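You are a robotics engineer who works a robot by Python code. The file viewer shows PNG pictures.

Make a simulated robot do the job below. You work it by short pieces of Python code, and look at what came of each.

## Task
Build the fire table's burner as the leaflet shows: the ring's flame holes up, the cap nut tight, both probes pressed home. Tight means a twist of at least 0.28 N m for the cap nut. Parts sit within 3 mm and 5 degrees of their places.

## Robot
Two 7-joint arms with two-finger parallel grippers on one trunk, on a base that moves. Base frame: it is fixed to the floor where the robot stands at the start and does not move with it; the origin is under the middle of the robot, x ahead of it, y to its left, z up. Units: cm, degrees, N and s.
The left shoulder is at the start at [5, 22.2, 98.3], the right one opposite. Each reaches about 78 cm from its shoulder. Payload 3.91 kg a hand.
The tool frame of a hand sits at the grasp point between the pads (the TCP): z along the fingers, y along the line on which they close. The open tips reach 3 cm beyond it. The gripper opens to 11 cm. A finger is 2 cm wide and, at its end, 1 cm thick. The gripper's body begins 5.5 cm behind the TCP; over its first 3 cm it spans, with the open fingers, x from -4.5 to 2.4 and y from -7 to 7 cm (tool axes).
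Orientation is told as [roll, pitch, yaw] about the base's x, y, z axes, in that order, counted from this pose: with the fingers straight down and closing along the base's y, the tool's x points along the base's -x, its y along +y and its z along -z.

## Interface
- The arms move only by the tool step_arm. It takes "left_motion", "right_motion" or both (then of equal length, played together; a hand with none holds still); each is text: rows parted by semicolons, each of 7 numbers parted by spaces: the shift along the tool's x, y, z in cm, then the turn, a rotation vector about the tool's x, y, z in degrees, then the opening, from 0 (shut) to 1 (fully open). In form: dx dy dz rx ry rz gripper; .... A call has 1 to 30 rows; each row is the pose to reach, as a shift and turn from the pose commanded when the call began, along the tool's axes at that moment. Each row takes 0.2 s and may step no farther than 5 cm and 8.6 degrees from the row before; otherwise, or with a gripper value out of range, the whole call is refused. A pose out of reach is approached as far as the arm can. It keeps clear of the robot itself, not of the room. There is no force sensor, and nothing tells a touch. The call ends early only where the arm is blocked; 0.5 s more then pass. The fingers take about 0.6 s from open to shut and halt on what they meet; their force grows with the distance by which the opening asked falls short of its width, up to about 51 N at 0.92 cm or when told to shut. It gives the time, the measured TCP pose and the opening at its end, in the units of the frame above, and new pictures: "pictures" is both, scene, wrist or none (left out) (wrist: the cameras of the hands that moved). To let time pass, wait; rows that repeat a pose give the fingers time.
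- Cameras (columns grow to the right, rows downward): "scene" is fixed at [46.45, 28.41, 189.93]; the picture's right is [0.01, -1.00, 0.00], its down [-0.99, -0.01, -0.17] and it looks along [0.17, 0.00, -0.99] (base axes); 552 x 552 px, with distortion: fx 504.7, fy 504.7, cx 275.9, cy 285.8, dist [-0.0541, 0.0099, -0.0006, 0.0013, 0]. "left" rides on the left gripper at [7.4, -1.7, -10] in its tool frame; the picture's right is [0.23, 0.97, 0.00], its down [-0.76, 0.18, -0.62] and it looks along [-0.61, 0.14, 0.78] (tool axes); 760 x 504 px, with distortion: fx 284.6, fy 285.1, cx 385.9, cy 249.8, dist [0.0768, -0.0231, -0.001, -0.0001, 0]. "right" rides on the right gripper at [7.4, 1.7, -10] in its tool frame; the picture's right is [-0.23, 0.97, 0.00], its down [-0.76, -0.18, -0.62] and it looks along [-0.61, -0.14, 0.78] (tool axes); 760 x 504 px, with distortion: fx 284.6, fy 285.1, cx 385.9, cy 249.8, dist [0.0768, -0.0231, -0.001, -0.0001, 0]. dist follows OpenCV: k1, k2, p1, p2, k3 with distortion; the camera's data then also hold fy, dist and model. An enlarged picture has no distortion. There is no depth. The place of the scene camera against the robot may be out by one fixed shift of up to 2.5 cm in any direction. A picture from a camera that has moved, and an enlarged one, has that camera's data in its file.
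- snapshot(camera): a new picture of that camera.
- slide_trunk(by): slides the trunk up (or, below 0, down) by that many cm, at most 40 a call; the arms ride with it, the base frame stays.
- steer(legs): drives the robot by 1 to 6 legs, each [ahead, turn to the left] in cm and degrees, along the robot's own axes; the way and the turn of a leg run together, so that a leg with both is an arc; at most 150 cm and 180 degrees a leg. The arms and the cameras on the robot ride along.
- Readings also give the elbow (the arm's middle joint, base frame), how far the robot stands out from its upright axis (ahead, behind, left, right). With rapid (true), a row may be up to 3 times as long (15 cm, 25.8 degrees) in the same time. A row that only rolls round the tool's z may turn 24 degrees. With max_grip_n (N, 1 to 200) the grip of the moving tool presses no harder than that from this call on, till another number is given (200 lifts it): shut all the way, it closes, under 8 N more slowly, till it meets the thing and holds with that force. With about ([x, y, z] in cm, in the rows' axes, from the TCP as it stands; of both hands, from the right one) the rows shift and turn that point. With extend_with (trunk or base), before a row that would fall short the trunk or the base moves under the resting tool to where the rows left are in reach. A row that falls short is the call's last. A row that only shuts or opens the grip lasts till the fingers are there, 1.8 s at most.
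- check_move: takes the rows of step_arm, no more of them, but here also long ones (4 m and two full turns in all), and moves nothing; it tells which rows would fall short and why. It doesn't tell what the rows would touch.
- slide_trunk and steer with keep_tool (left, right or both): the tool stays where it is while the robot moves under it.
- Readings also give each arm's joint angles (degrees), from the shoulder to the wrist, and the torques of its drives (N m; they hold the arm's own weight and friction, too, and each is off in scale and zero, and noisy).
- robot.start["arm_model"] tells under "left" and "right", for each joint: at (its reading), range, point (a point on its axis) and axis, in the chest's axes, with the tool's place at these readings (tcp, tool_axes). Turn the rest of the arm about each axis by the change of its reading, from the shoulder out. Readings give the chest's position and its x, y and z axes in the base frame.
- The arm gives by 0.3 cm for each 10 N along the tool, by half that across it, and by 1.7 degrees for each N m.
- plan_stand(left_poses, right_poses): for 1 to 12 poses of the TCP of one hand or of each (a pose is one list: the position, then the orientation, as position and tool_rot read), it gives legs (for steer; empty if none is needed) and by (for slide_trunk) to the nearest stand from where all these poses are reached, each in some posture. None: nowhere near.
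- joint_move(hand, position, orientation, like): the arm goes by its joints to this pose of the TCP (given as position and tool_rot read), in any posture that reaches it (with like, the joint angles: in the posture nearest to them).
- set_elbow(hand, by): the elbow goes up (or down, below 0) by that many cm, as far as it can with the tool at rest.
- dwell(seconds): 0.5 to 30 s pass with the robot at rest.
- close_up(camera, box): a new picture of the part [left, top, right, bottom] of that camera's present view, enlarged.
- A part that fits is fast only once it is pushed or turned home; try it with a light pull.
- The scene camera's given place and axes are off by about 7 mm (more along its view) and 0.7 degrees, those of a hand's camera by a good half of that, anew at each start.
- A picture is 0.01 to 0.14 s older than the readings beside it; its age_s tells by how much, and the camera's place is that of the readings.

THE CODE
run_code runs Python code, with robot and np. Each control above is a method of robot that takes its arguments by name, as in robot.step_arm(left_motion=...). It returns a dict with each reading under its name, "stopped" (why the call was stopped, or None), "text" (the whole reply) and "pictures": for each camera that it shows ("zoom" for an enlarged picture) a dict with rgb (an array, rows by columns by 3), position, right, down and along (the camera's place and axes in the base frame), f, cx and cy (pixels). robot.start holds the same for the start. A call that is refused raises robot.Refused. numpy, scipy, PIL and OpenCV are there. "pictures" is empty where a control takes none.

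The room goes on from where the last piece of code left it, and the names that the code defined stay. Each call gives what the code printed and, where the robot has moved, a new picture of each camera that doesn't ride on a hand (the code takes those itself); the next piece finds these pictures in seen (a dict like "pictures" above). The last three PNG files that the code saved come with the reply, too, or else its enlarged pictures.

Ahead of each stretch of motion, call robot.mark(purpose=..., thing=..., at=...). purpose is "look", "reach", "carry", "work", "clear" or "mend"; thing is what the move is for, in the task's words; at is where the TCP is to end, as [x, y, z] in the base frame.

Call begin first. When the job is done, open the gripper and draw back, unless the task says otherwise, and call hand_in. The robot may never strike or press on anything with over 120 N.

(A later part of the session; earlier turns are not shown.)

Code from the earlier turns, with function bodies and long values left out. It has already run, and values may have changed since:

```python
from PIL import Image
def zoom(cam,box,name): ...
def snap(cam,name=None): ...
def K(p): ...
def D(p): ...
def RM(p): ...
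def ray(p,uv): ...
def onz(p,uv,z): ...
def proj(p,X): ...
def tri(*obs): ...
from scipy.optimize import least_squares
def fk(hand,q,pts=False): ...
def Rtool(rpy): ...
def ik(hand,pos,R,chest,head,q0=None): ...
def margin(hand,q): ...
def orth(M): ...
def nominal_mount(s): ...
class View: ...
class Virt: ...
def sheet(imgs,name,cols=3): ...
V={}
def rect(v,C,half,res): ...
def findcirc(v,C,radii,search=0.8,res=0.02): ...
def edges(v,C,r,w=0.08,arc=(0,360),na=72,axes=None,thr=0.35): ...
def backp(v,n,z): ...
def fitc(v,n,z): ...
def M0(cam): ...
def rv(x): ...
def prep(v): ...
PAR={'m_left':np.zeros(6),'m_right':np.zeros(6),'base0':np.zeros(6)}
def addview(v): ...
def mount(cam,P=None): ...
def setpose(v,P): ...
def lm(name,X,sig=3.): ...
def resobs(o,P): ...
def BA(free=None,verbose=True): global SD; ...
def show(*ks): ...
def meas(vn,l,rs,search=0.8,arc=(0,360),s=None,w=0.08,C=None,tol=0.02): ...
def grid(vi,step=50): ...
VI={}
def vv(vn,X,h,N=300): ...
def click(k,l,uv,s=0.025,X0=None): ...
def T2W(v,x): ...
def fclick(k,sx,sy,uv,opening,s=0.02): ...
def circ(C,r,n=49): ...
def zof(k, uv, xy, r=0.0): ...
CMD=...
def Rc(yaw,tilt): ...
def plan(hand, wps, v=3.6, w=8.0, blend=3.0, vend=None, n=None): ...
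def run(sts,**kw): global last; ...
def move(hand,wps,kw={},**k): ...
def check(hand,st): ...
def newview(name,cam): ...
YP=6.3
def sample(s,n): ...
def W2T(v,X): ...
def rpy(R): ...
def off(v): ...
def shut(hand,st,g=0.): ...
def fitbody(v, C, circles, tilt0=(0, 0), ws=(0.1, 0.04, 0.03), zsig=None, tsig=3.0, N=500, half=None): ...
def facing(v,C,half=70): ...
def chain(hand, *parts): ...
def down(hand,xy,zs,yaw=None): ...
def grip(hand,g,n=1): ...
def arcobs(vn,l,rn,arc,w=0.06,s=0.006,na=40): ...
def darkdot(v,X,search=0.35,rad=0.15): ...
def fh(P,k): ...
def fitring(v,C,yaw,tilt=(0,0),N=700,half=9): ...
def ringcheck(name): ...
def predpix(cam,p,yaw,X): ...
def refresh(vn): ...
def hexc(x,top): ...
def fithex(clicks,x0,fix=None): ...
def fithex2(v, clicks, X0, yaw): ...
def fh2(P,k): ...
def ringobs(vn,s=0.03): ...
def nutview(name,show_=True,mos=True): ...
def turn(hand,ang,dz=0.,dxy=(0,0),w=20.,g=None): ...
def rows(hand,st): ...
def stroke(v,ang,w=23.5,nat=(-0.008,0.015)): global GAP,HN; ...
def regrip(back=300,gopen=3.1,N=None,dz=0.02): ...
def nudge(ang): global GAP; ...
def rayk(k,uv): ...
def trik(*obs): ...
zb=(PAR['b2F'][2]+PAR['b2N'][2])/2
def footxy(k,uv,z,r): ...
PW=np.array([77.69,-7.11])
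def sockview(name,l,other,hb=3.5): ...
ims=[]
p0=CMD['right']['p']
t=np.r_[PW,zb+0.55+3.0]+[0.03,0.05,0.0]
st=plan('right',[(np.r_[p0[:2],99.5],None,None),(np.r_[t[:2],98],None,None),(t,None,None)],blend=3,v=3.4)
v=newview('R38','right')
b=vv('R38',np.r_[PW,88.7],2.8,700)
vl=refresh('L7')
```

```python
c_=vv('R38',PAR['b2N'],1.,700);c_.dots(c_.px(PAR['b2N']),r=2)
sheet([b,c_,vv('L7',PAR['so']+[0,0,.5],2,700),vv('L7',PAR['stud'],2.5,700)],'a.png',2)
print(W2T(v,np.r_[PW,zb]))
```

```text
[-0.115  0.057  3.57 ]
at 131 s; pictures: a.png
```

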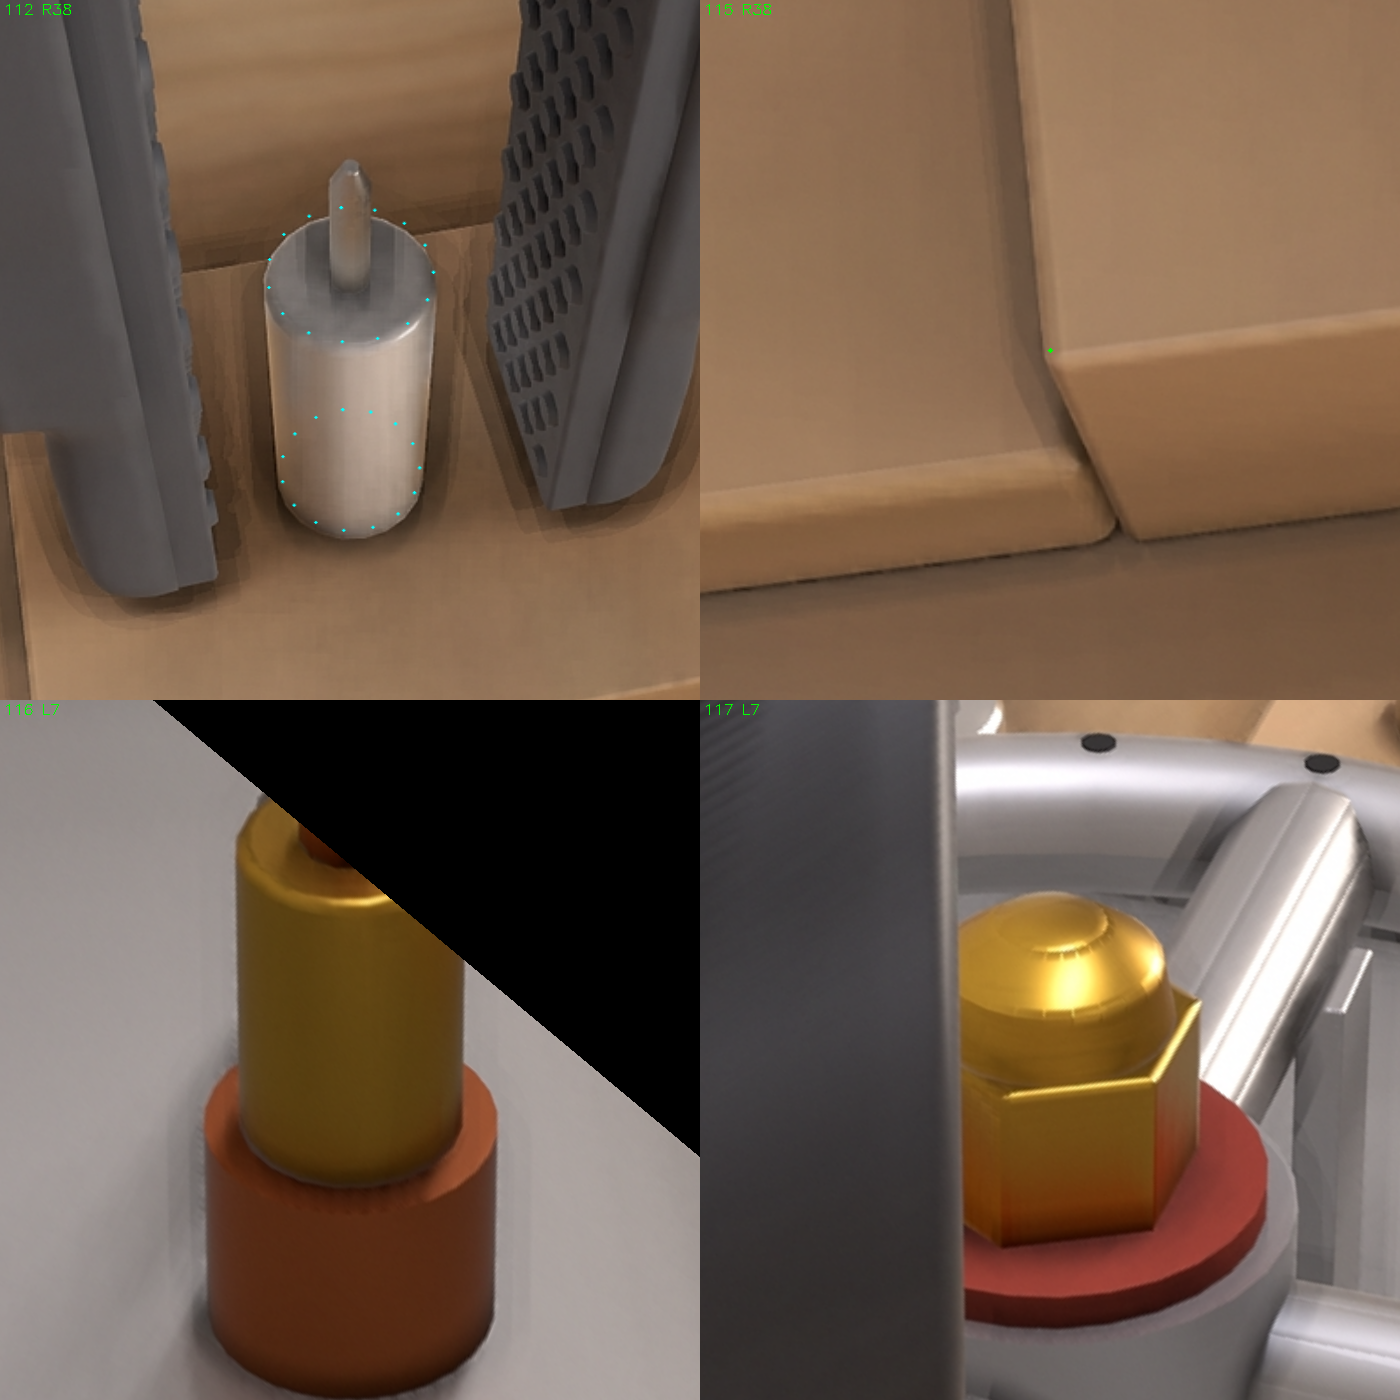

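```python
s=grip('right',2.7);s[0,:2]+=[0.04,0.055]
run({'right':shut('right',s)},max_grip_n=40)
v=newview('R39','right');v.shot(np.r_[PW,88.7],2.6);a=vv('R39',T2W(v,[0,0,1.6]),2.8,600)
robot.mark(purpose="carry",thing="white probe into the white socket",at=[float(PAR['sw'][0]),float(PAR['sw'][1]),92.25])
p0=CMD['right']['p'];t=PAR['sw']+[0,0,3.57+1.9]+[-0.01,-0.03,0.04]
st=plan('right',[(p0+[0,0,9],None,None),(np.r_[t[:2],100.5],None,None),(t,None,None)],blend=3.0,v=3.0)
print(np.round(st[:,:3],1)[-9:])
run({'right':st})
v=newview('R40','right');Image.fromarray(v.base['rgb']).save('r.png')
v.shot(T2W(v,[0,0,2]),2.8);v.shot(PAR['so'],1.4);v.shot(PAR['sw']+[0,0,.5],1.4);v.shot(PAR['pNL'],1.2);v.shot(PAR['pNR'],1.2)
vl=refresh('L7');vl.shot(PAR['sw']+[0,0,.8],1.6)
sheet([a,vv('R40',T2W(v,[0,0,1.6]),2.8,600),vv('R40',PAR['sw']+[0,0,.7],1.2,600),vv('L7',PAR['sw']+[0,0,.7],1.2,600)],'a.png',2)
```

```text
right 2 rows t 131.6 cmd [77.76 -7.01 90.31  6.3 ] read [77.68, -7.09, 90.38] [-0.1, -0.1, 6.2] open 1.13 
   q [100.4, 58.0, -109.5, 89.6, -84.5, 79.4, -151.7] tq [10.44, -1.74, 6.22, -0.81, 0.11, 0.08, -0.03]
[[ 66.8  21.  100.1]
 [ 65.7  23.8 100.2]
 [ 64.6  26.5 100.3]
 [ 63.6  29.2 100.4]
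 [ 62.5  31.9 100.4]
 [ 61.7  34.   98.9]
 [ 61.6  34.2  96.4]
 [ 61.6  34.2  94.8]
 [ 61.6  34.2  94.2]]
right 22 rows t 136.4 cmd [61.62 34.2  94.22  6.3 ] read [61.56, 34.24, 94.17] [-0.1, -0.1, 6.2] open 1.13 
   q [104.6, -0.9, -101.9, 94.3, -76.1, 77.3, -89.8] tq [10.37, 1.33, 5.63, -1.39, -0.01, -0.07, 0.0]
at 136 s; pictures: scene, r.png, a.png
```

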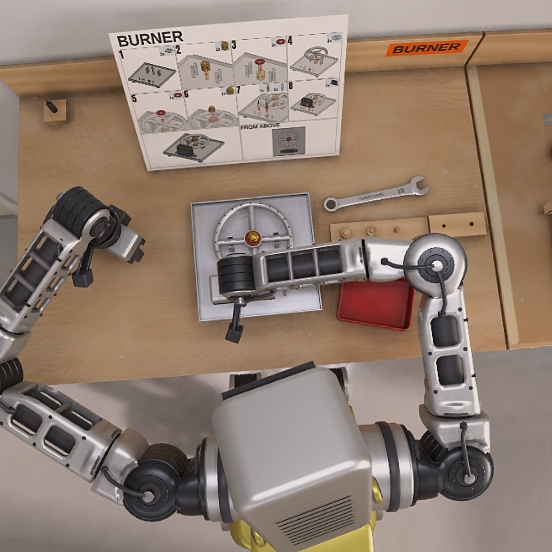

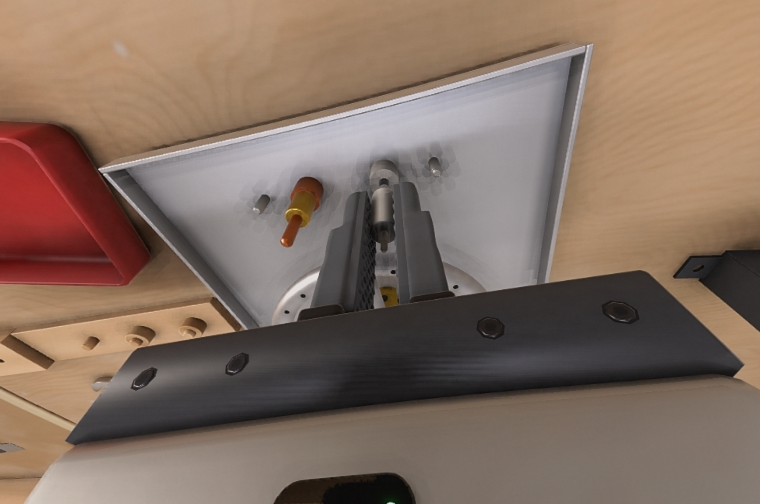

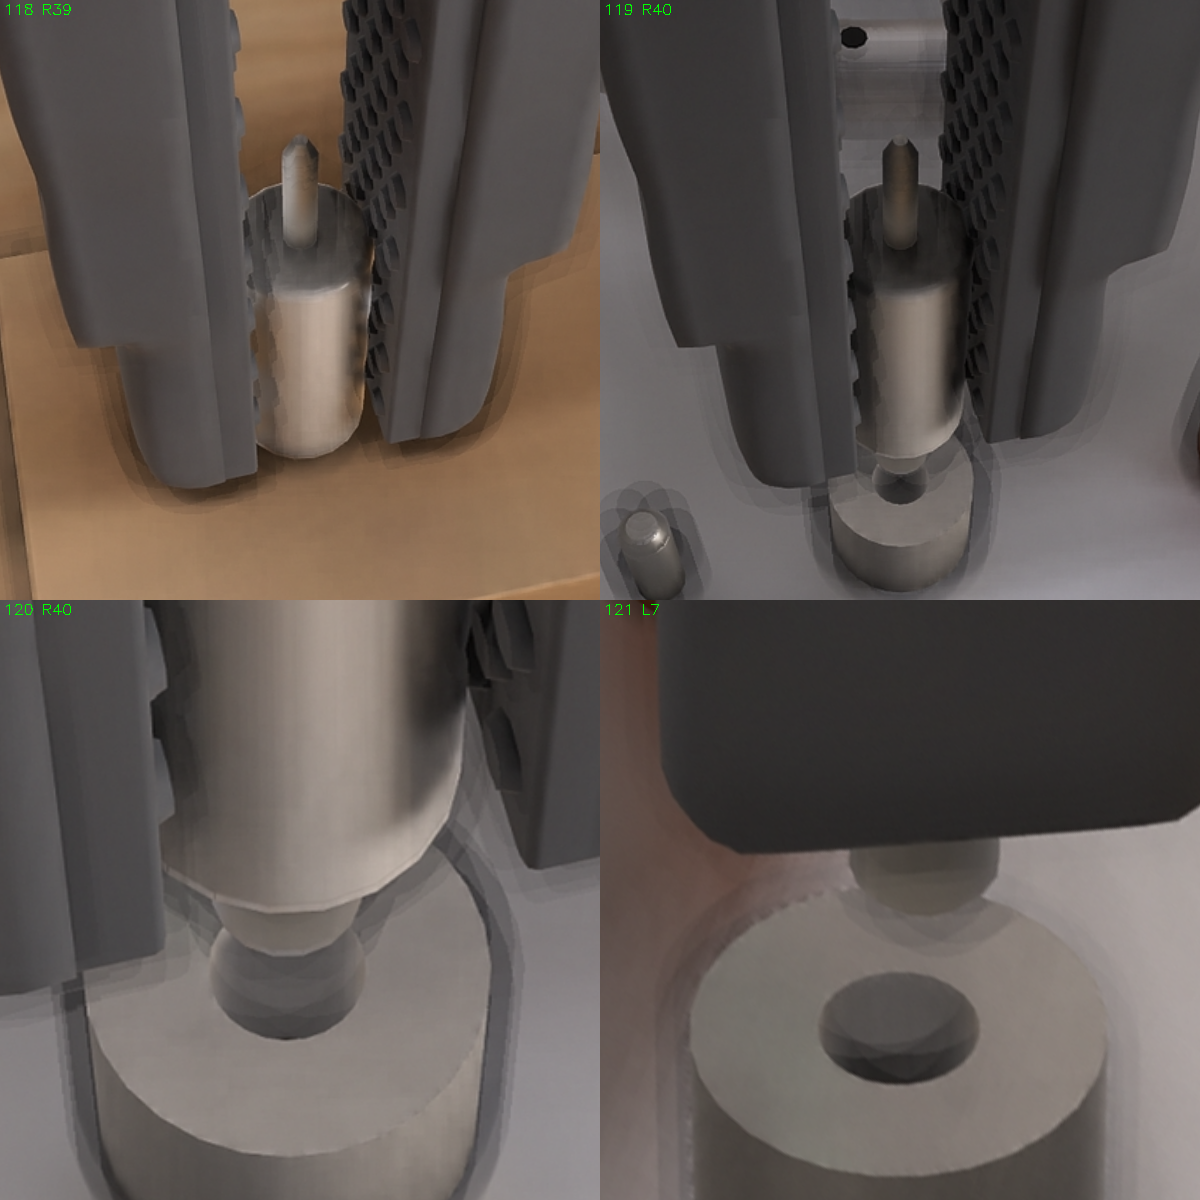

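```python
v=V['R40'];a=facing(v,PAR['sw'],0)[0];arcobs('R40','sw','r_s',(a-85,a+85),w=.12);a=facing(v,PAR['so'],0)[0];arcobs('R40','so','r_s',(a-80,a+80),w=.12);BA({'v_R40'})
hfoot=T2W(v,[0,0,3.57])-PAR['sw'];print(hfoot,off(v))
p0=CMD['right']['p'];xy=p0[:2]+[0.10,-0.012];zseat=p0[2]-hfoot[2]
robot.mark(purpose="work",thing="press the white probe home",at=[float(PAR['sw'][0]),float(PAR['sw'][1]),92.25])
run({'right':down('right',xy,zseat+np.array([1.65,1.4,1.1,0.75]))})
v=sockview('R41','sw','so',3.57)
```

```text
R40 sw shift [0.042 0.046] 26
R40 so shift [0.047 0.052] 33
cost 2.6 n 2 bad []
[-0.047  0.005  1.934] [ 0.042 -0.039  0.006]
right 4 rows t 137.5 cmd [61.72 34.19 93.03  6.3 ] read [61.75, 34.26, 92.95] [-0.2, -0.1, 6.2] open 1.13 
   q [103.4, -1.2, -103.0, 94.1, -77.3, 76.3, -89.8] tq [10.79, 1.37, 5.88, -1.07, -0.01, -0.08, 0.04]
R41 so shift [0.045 0.025] 29
R41 sw shift [ 0.001 -0.002] 26
R41 body foot above socket [0.091 0.009 0.753] cmd-actual [ 0.006 -0.063  0.004] [-0.201 -0.08   6.23 ]
at 138 s; pictures: scene, a.png
```

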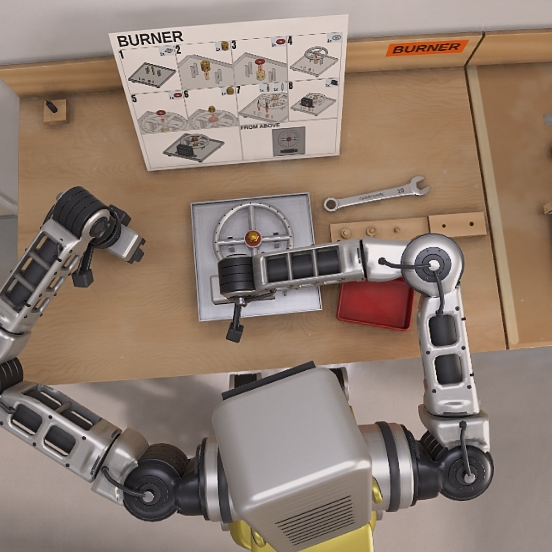

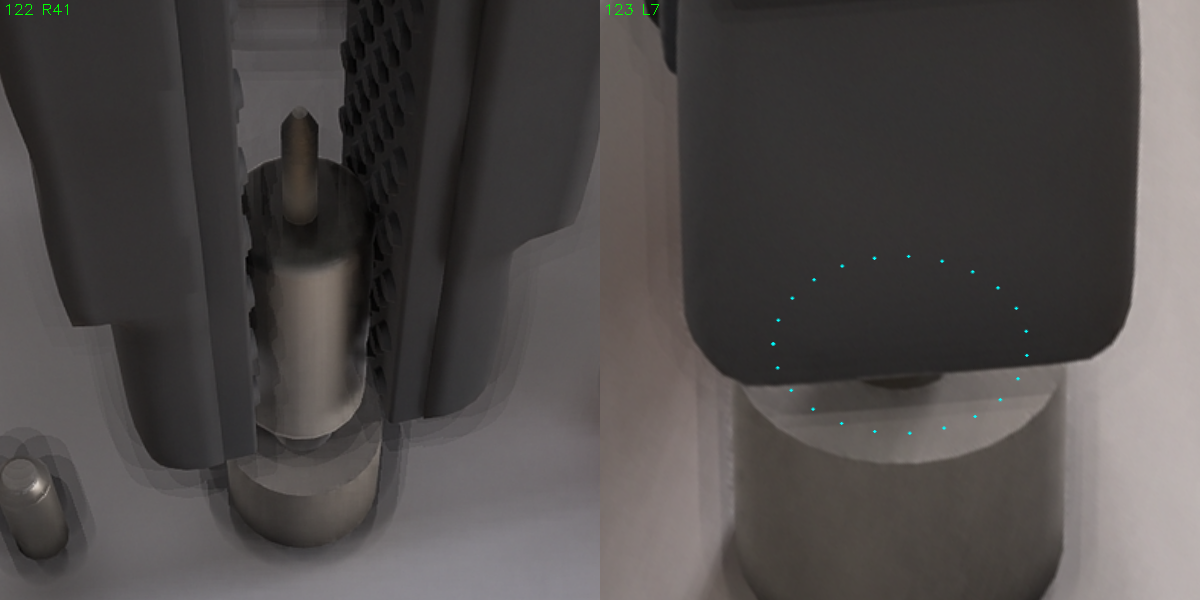

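```python
p0=CMD['right']['p'];xy=p0[:2]+[-0.02,0.01];zseat=p0[2]-0.753
run({'right':down('right',xy,zseat+np.array([0.35,0.0,-0.4,-0.75,-0.75]))})
v=sockview('R42','sw','so',3.57)
h1=(T2W(v,[0,0,3.57])-PAR['sw'])[2]
vi1=vv('R42',PAR['sw']+[0,0,.2],1.1,600);vi1.dots(vi1.px(circ(PAR['sw'],.62,24)),(0,255,255))
if abs(h1)<0.06:
    run({'right':down('right',xy,zseat+h1+np.array([-0.3,0.14,0.14]))})
    v=sockview('R43','sw','so',3.57)
    vi2=vv('R43',PAR['sw']+[0,0,.2],1.1,600);vi2.dots(vi2.px(circ(PAR['sw'],.62,24)),(0,255,255));sheet([vi1,vi2],'b.png')
else: sheet([vi1],'b.png')
```

```text
right 5 rows t 138.6 cmd [61.7  34.2  91.53  6.3 ] read [61.56, 34.21, 92.17] [0.0, -0.2, 6.2] open 1.13 
   q [102.5, -1.3, -103.8, 94.0, -78.2, 75.5, -89.5] tq [7.11, -0.18, 2.42, -0.68, -0.05, -0.4, 0.0]
R42 so shift [-0.033  0.003] 30
R42 sw shift [-0.003  0.006] 25
R42 body foot above socket [ 0.078 -0.02  -0.097] cmd-actual [ 0.007 -0.012 -0.65 ] [-0.036 -0.235  6.205]
at 139 s; pictures: scene, a.png, b.png
```

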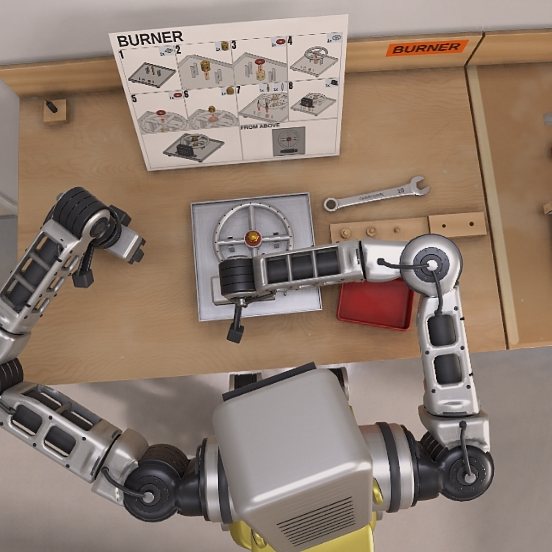

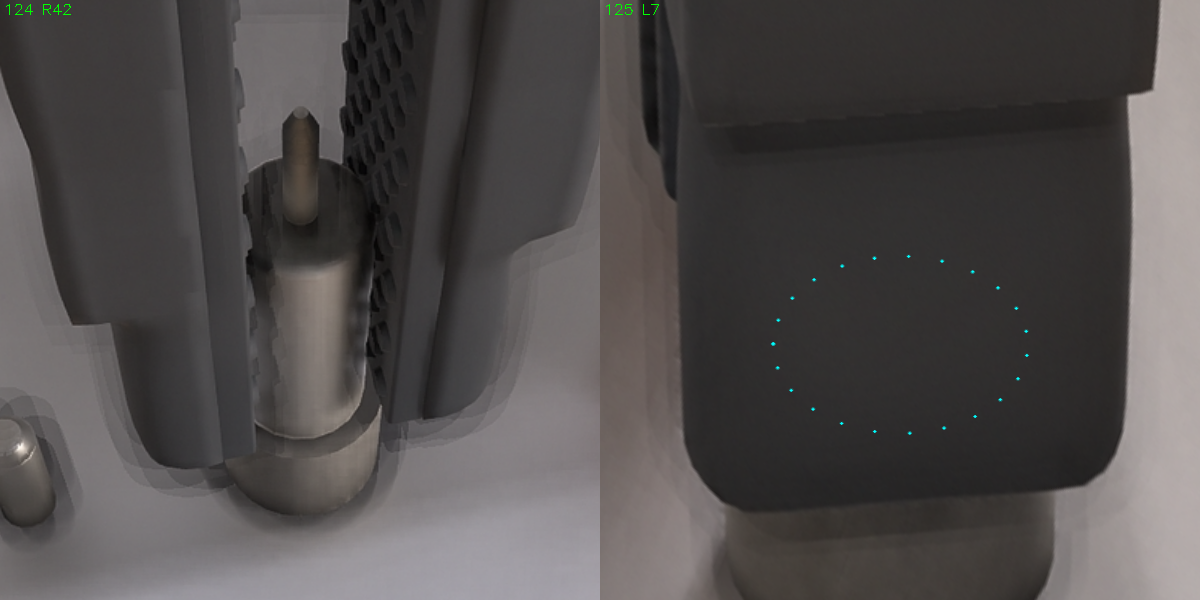

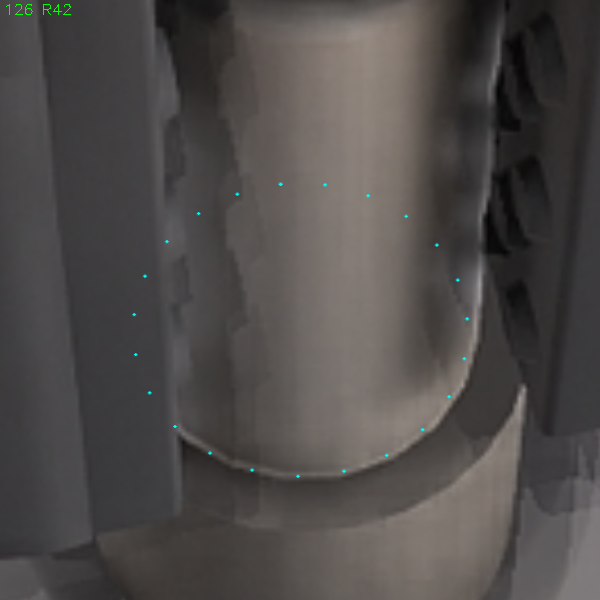

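```python
p0=CMD['right']['p']
run({'right':down('right',p0[:2],p0[2]+np.array([0.45,0.79,0.79]))})
v=sockview('R43','sw','so',3.473)
vi2=vv('R43',PAR['sw']+[0,0,.2],1.1,600);vi2.dots(vi2.px(circ(PAR['sw'],.62,24)),(0,255,255));sheet([vi1,vi2],'b.png')
```

```text
right 3 rows t 139.3 cmd [61.7  34.2  92.32  6.3 ] read [61.56, 34.22, 92.17] [0.0, -0.1, 6.1] open 1.13 
   q [102.6, -1.2, -103.7, 94.2, -78.2, 75.5, -89.4] tq [11.19, 1.66, 6.55, -1.1, 0.01, 0.01, -0.06]
R43 so shift [-0.043  0.011] 26
R43 sw shift [0.002 0.007] 23
R43 body foot above socket [ 0.075 -0.018  0.005] cmd-actual [ 0.004 -0.016  0.135] [-0.055 -0.153  6.156]
at 139 s; pictures: scene, a.png, b.png
```

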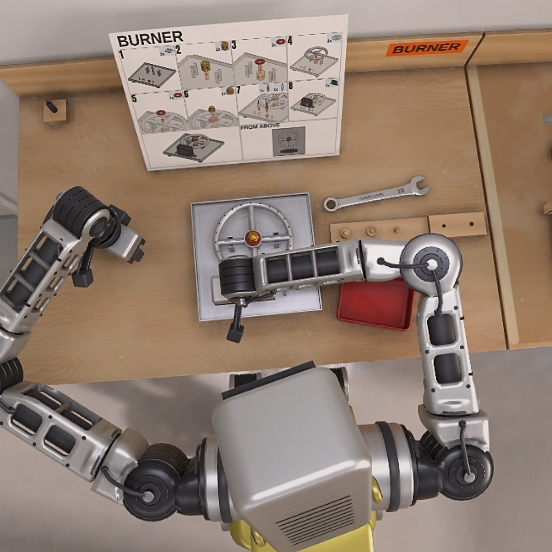

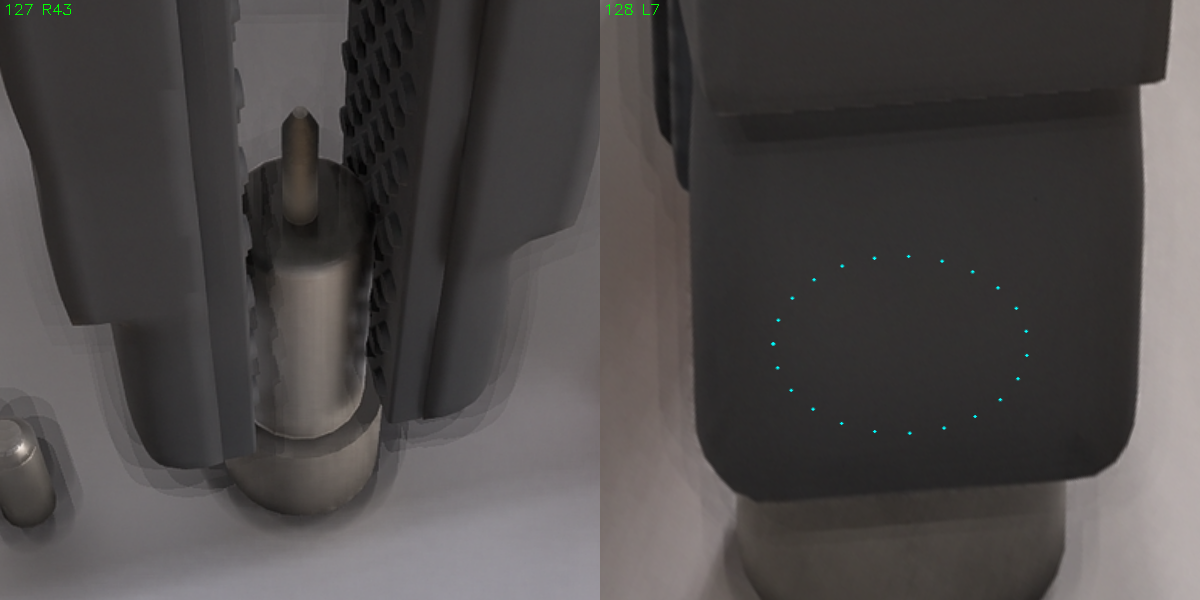

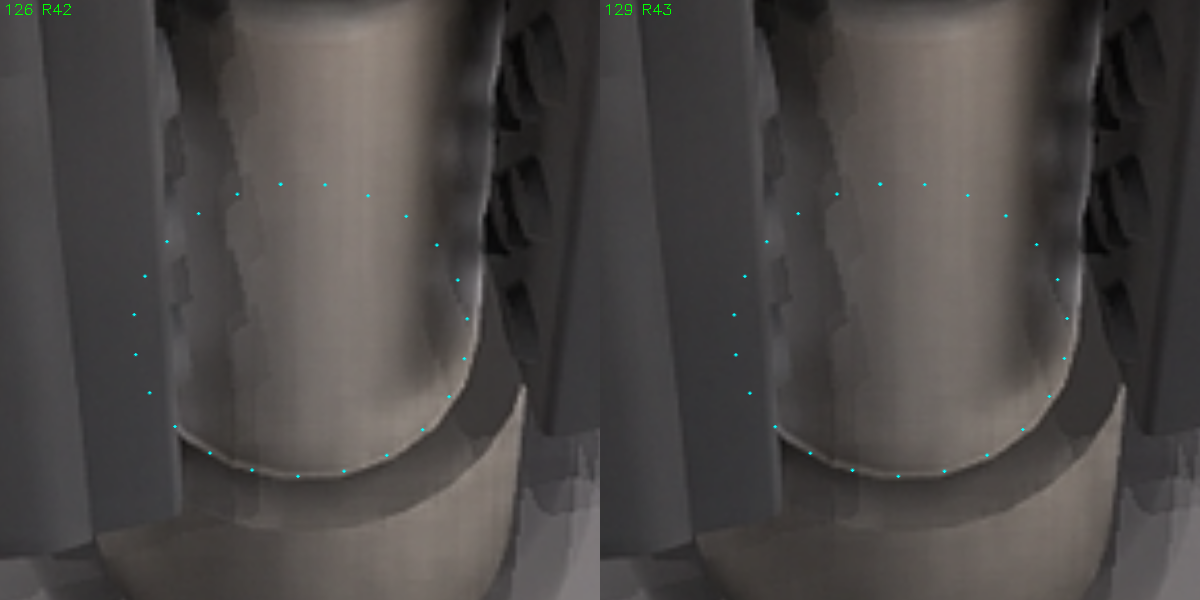

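```python
for p,y in [((60,6,101),30),((62,6,102),25),((62,8,101),30),((63,6,100),35),((60,8,103),20)]:
    print(p,y,predpix('right',p,y,[[62.4,26.4,87.3],[62.4,26.4,91],[61.3,37.2,87.3],[61.9,31.8,94]]).tolist())
vl=refresh('L7');vl.shot([74.7,64.4,88],6.5);vl.shot(PAR['tabR'],1.5);vl.shot([75.2,69.8,85.2],2);vl.shot([61.3,37.2,88.2],1.4)
Sv=refresh('S');Sv.shot([74.7,64.4,88],7)
sheet([vv('L7',[74.7,64.4,88],6.5,800),vv('L1',[74.7,64.4,88],6.5,800)],'a.png')
PINL=np.array([61.3,37.2,88.3]);PINR=np.array([62.47,26.45,88.3])
sheet([vv(k,PINL,1.2,400) for k in('R34','R4','L7')]+[vv(k,PINR,1.2,400) for k in('R34','R4','R1')],'b.png')
```

```text
(60, 6, 101) 30 [[582.0, 223.0], [605.0, 247.0], [686.0, 240.0], [694.0, 281.0]]
(62, 6, 102) 25 [[606.0, 182.0], [634.0, 203.0], [724.0, 192.0], [737.0, 230.0]]
(62, 8, 101) 30 [[579.0, 199.0], [603.0, 222.0], [689.0, 218.0], [697.0, 257.0]]
(63, 6, 100) 35 [[597.0, 218.0], [625.0, 243.0], [697.0, 244.0], [715.0, 284.0]]
(60, 8, 103) 20 [[578.0, 178.0], [602.0, 197.0], [701.0, 178.0], [702.0, 217.0]]
at 139 s; pictures: a.png, b.png
```

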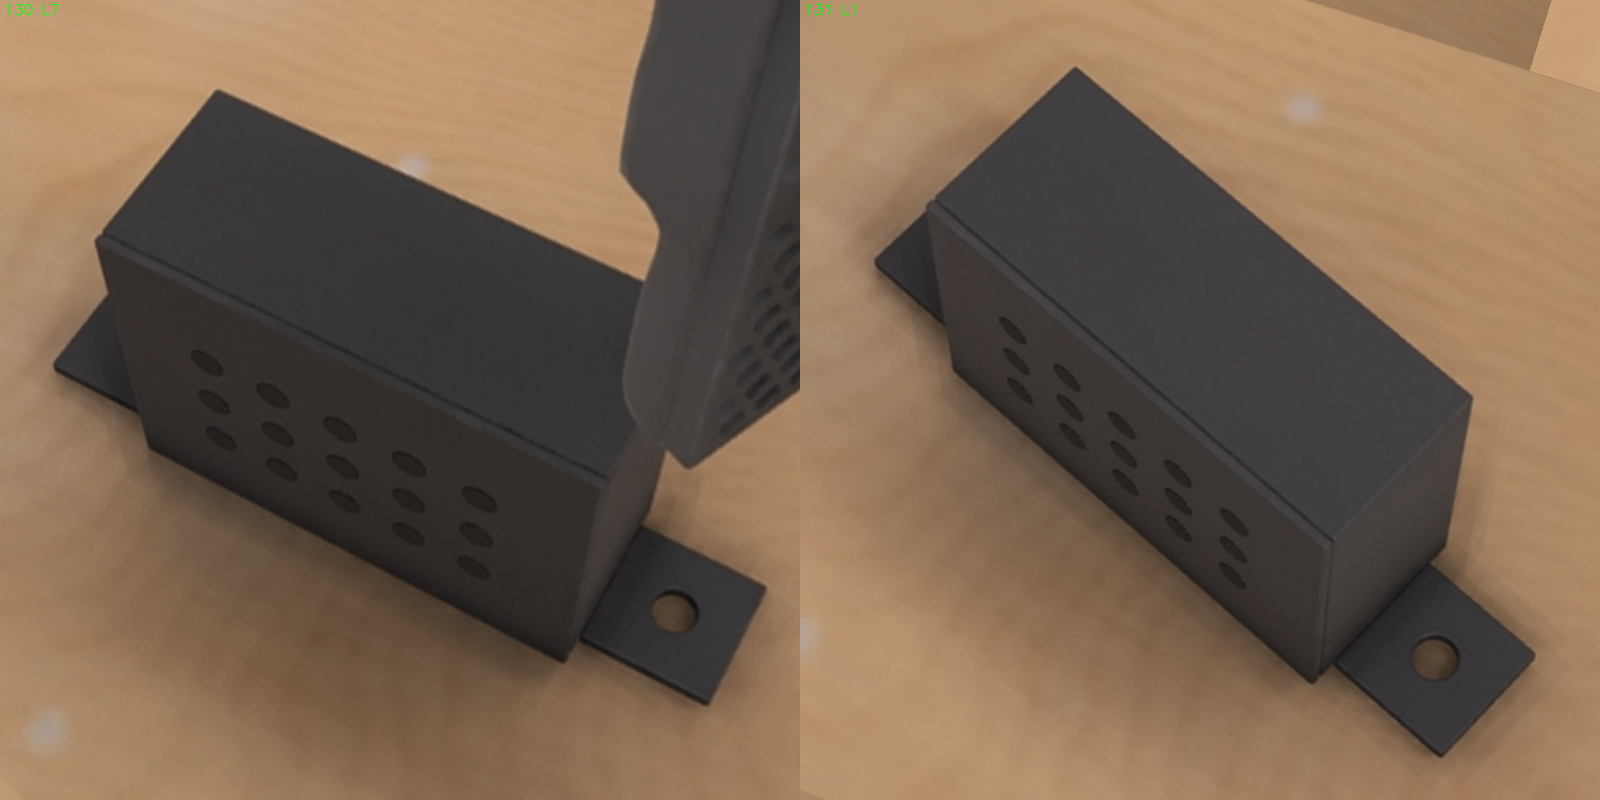

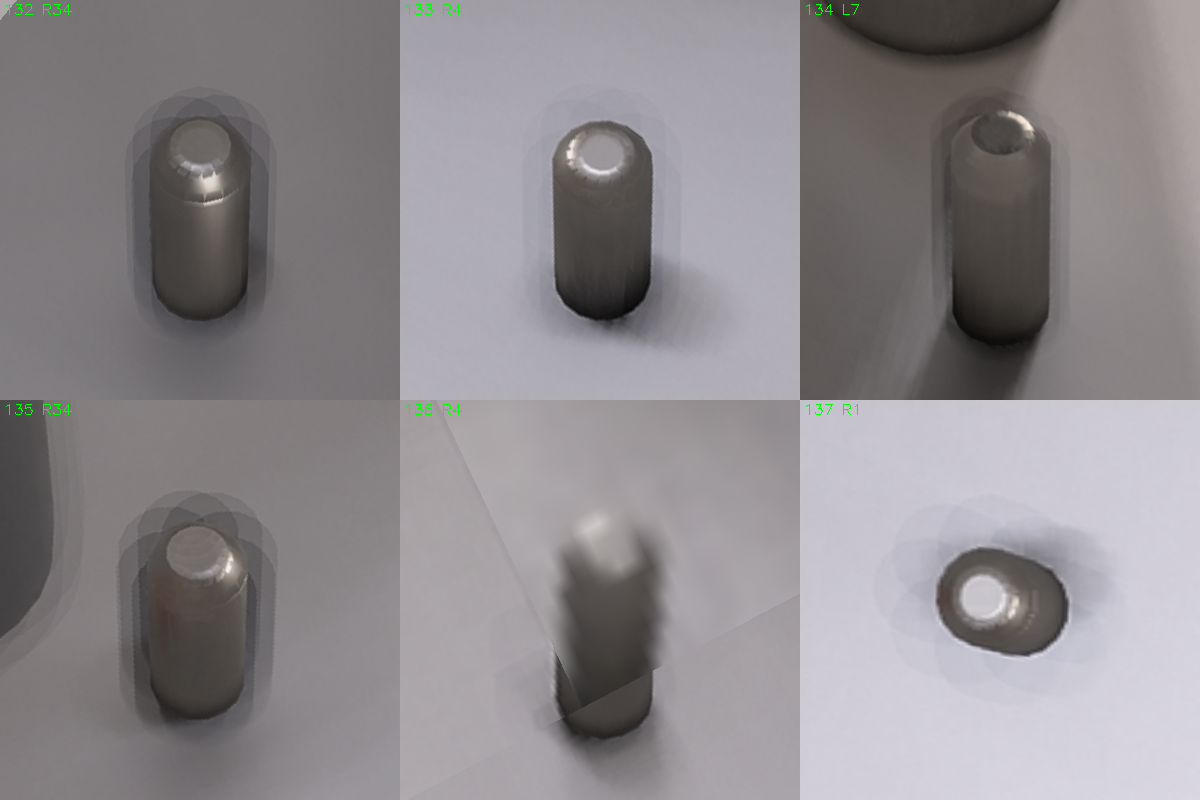

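```python
pl=trik((132,(200,145)),(133,(602,151)),(134,(1000,132)));pr=trik((135,(197,553)),(137,(983,597)));print(pl,pr)
PINL,PINR=pl[0],pr[0];d=PINL-PINR;print('pin spacing',np.linalg.norm(d[:2]),'yaw',np.degrees(np.arctan2(d[1],d[0]))-90,'mid',(PINL+PINR)/2)
def shpt(g,n):
    hx,hy,H,ty,tw,hxo,hyo=g;t=0.2
    return np.array({'TNL':(-hx,hy,H),'TFL':(hx,hy,H),'TNR':(-hx,-hy,H),'TFR':(hx,-hy,H),'BNL':(-hx,hy,0),'BNR':(-hx,-hy,0),'BFR':(hx,-hy,0),'BFL':(hx,hy,0),
      'HR':(hxo,-hyo,t),'HL':(hxo,hyo,t),'tRF':(hxo+tw,-ty,t),'tRN':(hxo-tw,-ty,t),'tLN':(hxo-tw,ty,t),'tLF':(hxo+tw,ty,t)}[n])
def shW(x,g,n): return x[:3]+rv([x[4],x[5],0])@rv([0,0,x[3]])@shpt(g,n)
cs=[(130,n,u) for n,u in dict(TNL=(95,240),TFL=(218,89),TNR=(601,487),BNL=(148,447),BNR=(566,662),HR=(675,610),tRF=(767,586),tRN=(708,700),tLN=(54,365)).items()]
cs+=[(131,n,u) for n,u in dict(TNL=(926,205),TFL=(1075,67),TFR=(1473,397),TNR=(1326,548),BNL=(953,372),BNR=(1313,683),BFR=(1445,548),HR=(1435,656),tRF=(1535,655),tRN=(1441,754),tLN=(875,261)).items()]
def res(p):
    x=np.r_[p[:4],0,0];out=[]
    for k,n,u in cs:
        sh=np.r_[p[11:14]] if k==130 else 0
        out+=list(VI[k].px(shW(x,p[4:11],n)+sh)[0]-np.array(u)%800)
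    return np.r_[out,p[11:14]/0.04]
s=least_squares(res,[74.8,64.5,85,-4.5,1.65,4.2,6.3,6.5,1.2,0,5.4,0,0,0]);print(s.x,np.sqrt(np.mean(s.fun**2)))
SHX=np.r_[s.x[:4],0,0];SHG=s.x[4:11]
```

```text
(array([61.303, 37.209, 88.914]), [0.004, 0.004, 0.003]) (array([62.464, 26.468, 88.894]), [0.004, 0.004])
pin spacing 10.803690636393325 yaw 6.1733496070038285 mid [61.884 31.838 88.904]
[74.853 64.59  84.95  -5.381  1.67   4.185  6.381  6.583  1.181  0.011
  5.401  0.008 -0.057 -0.015] 0.7482870175933773
at 139 s; pictures: none, as the robot has not moved
```

```python
print(predpix('right',(60,9,103),YP,[[62.4,26.4,87.3],[62.4,26.4,91],[61.3,37.2,87.3],[61.9,31.8,94]]).tolist())
robot.mark(purpose="clear",thing="white probe",at=[60,9,103])
run({'right':grip('right',2.7)})
p0=CMD['right']['p']
move('right',[(np.r_[p0[:2],102],None,None),([60,9,103],None,11)],blend=4)
robot.mark(purpose="reach",thing="black probe shield (leaflet step 8)",at=[float(SHX[0]),float(SHX[1]),91.3])
t=np.r_[SHX[:2],SHX[2]+SHG[2]]+[-0.07,0.0,0.0]
st=plan('left',[(np.r_[t[:2],98.0],SHX[3]-0.05,10.4),(t,None,None)],blend=2.5,v=2.8,w=7)
print(np.round(st[:,:5],2));check('left',st)
```

```text
[[596.0, 129.0], [625.0, 144.0], [752.0, 94.0], [755.0, 140.0]]
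right 1 rows t 139.9 cmd [61.7  34.2  92.32  6.3 ] read [61.6, 34.28, 92.23] [0.0, -0.1, 6.2] open 2.73 
   q [102.7, -1.2, -103.6, 94.2, -78.1, 75.6, -89.4] tq [11.23, 1.53, 5.93, -1.31, 0.09, 0.1, -0.05]
right 12 rows t 142.7 cmd [ 60.    9.  103.    6.3] read [59.87, 9.09, 102.98] [-0.1, -0.1, 6.3] open 10.76 
   q [115.3, 51.5, -95.2, 129.5, -68.7, 91.4, -104.4] tq [8.29, -1.73, 5.05, -2.19, 0.14, 0.11, -0.03]
[[ 69.44  57.11 101.23 -26.29   0.49]
 [ 70.43  58.5  100.64 -22.43   0.58]
 [ 71.8   60.42  99.81 -17.08   0.69]
 [ 73.17  62.34  98.98 -11.72   0.81]
 [ 74.39  64.04  97.69  -6.96   0.91]
 [ 74.78  64.59  95.33  -5.43   0.95]
 [ 74.78  64.59  93.17  -5.43   0.95]
 [ 74.78  64.59  91.83  -5.43   0.95]
 [ 74.78  64.59  91.33  -5.43   0.95]]
every row is in reach
at 143 s; pictures: scene
```

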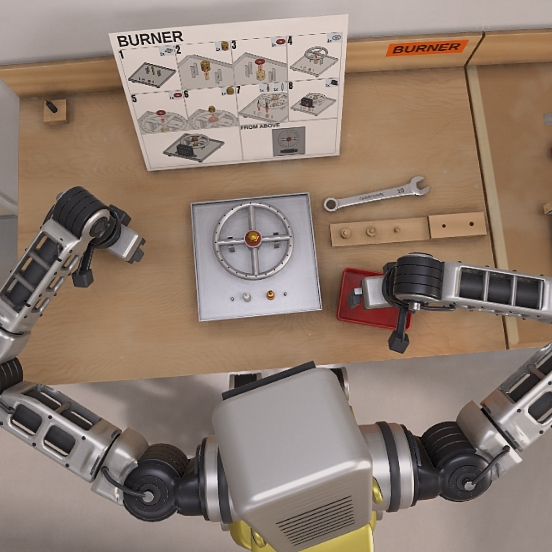

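```python
vl=refresh('L7');vl.shot(PAR['sw']+[0,0,1],3)
v=newview('R44','right');Image.fromarray(v.base['rgb']).save('r.png');v.shot(PAR['so']+[0,0,1],3);v.shot(PAR['sw']+[0,0,1],3);v.shot(PAR['stud']-[0,0,2],4)
sheet([vv('L7',PAR['sw']+[0,0,1.3],2.8,600),vv('R44',(PAR['so']+PAR['sw'])/2+[0,0,1],4.5,600),vv('R44',PAR['stud']-[0,0,2],4.5,600)],'a.png')
```

```text
at 143 s; pictures: r.png, a.png
```

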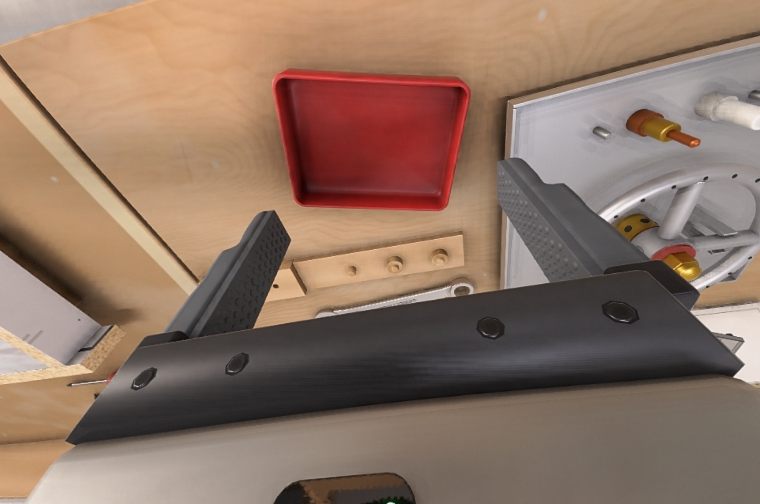

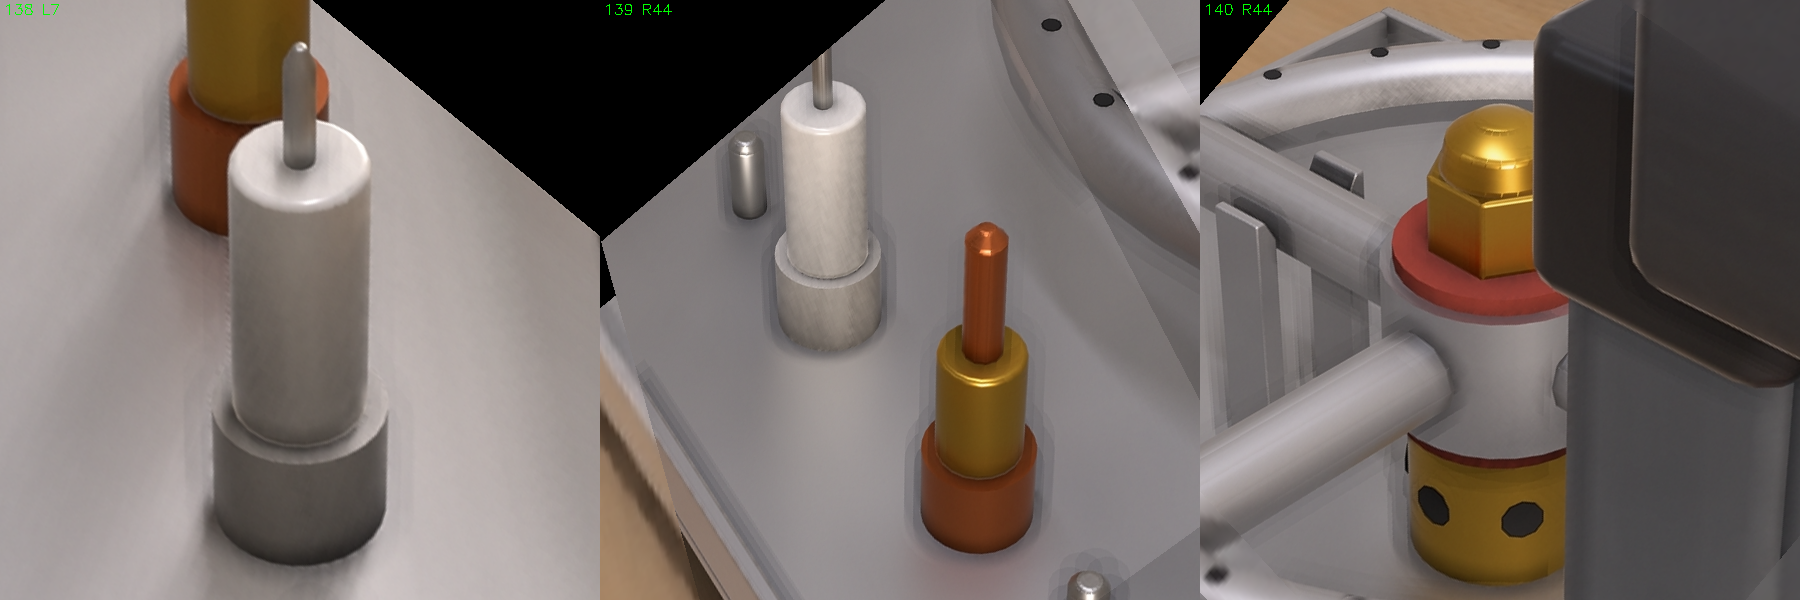

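```python
st[:,4]=np.minimum(10.4/11,np.array([0.62,0.8]+[1]*(len(st)-2)))
run({'left':st})
v=newview('L8','left');Image.fromarray(v.base['rgb']).save('l.png')
v.mosaic([230,90,540,290],130,86);v.shot(SHX[:3]+[0,0,3],6.5)
a=vv('L8',SHX[:3]+[0,0,3.2],8,1000)
names=['TNL','TFL','TNR','TFR','BNL','BNR','HR','HL','tRN','tLN','tRF','tLF']
a.dots(a.px([shW(SHX,SHG,n) for n in names]),(0,255,255),1.5);sheet([a],'a.png')
print(W2T(v,SHX[:3]),off(v),rpy(v.Rt))
```

```text
left 9 rows t 144.8 cmd [74.78 64.59 91.33 -5.43] read [74.88, 64.58, 91.32] [0.2, 0.2, -5.3] open 10.5 
   q [88.6, 57.0, -90.8, 78.4, 89.5, -88.1, 11.7] tq [10.91, 0.07, 5.6, -0.1, -0.03, 0.11, -0.05]
[-0.003 -0.031  6.398] [-0.084 -0.003 -0.017] [ 0.233  0.149 -5.339]
at 145 s; pictures: scene, l.png, a.png
```

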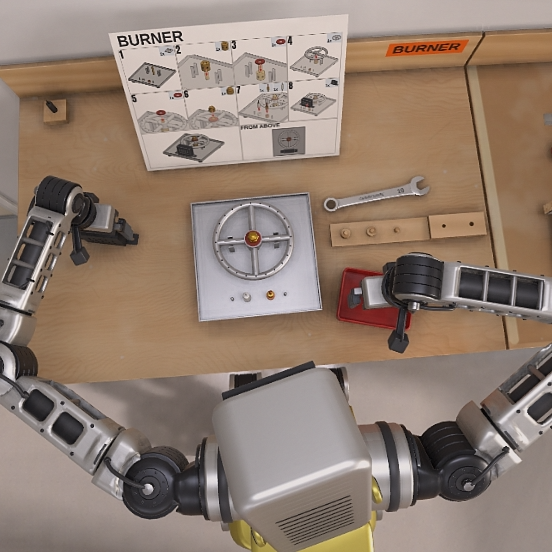

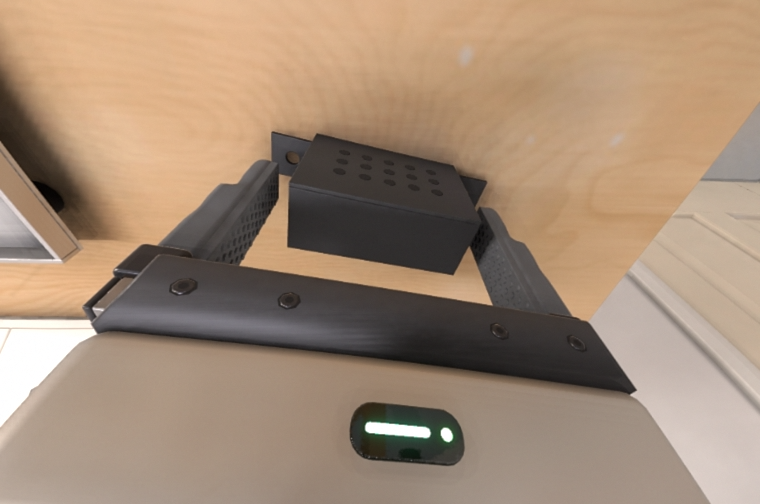

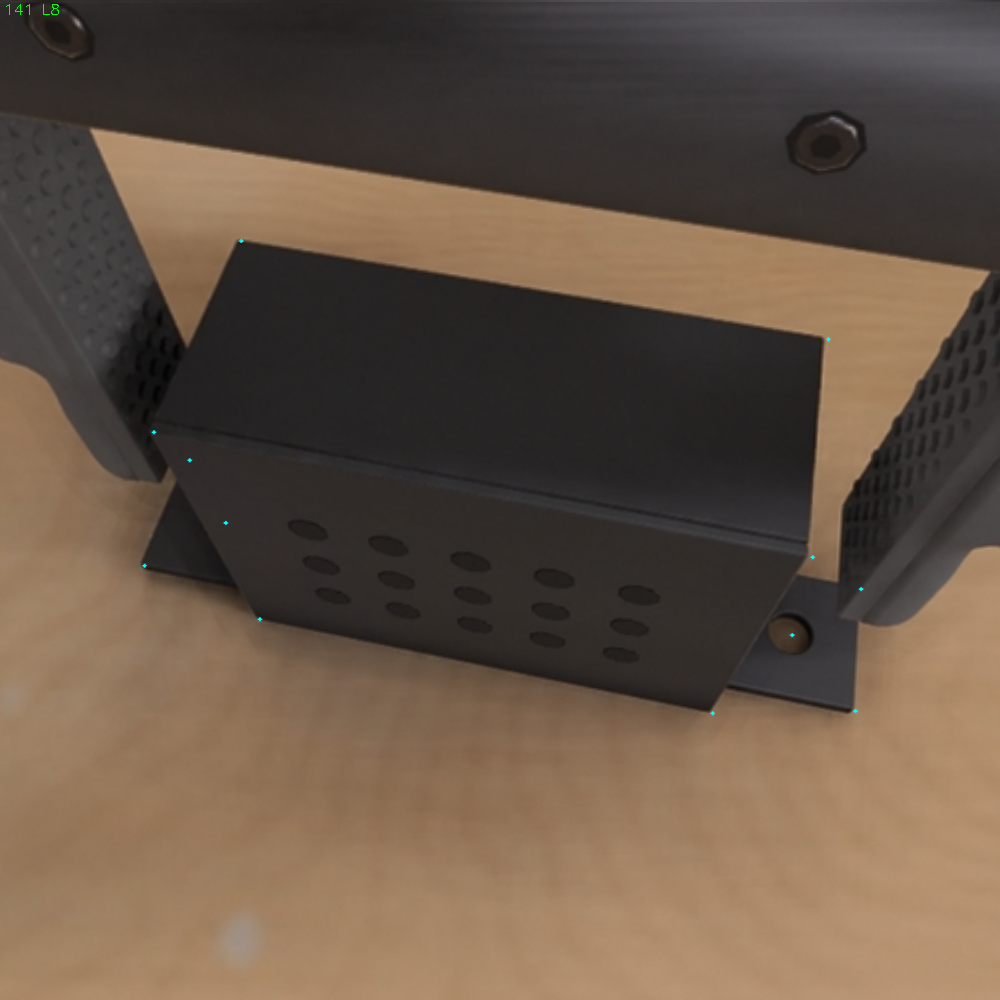

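```python
run({'left':grip('left',0)},max_grip_n=24)
v=newview('L9','left');v.shot(SHX[:3]+[0,0,3],6.5);v.mosaic([250,110,510,290],130,86)
a=vv('L9',SHX[:3]+[0,0,3.2],7,1000)
a.dots(a.px([shW(SHX,SHG,n) for n in names]),(0,255,255),1.5);sheet([a],'a.png')
print(W2T(v,SHX[:3]),off(v),rpy(v.Rt))
```

```text
left 1 rows t 146.4 cmd [74.78 64.59 91.33 -5.43] read [74.88, 64.62, 91.3] [0.2, 0.2, -5.3] open 8.39 
   q [88.5, 57.0, -90.8, 78.3, 89.4, -88.1, 11.6] tq [10.99, 0.38, 5.89, 0.08, 0.17, -0.07, -0.12]
[-0.005 -0.069  6.374] [-0.085 -0.041  0.007] [ 0.24   0.143 -5.327]
at 146 s; pictures: scene, a.png
```

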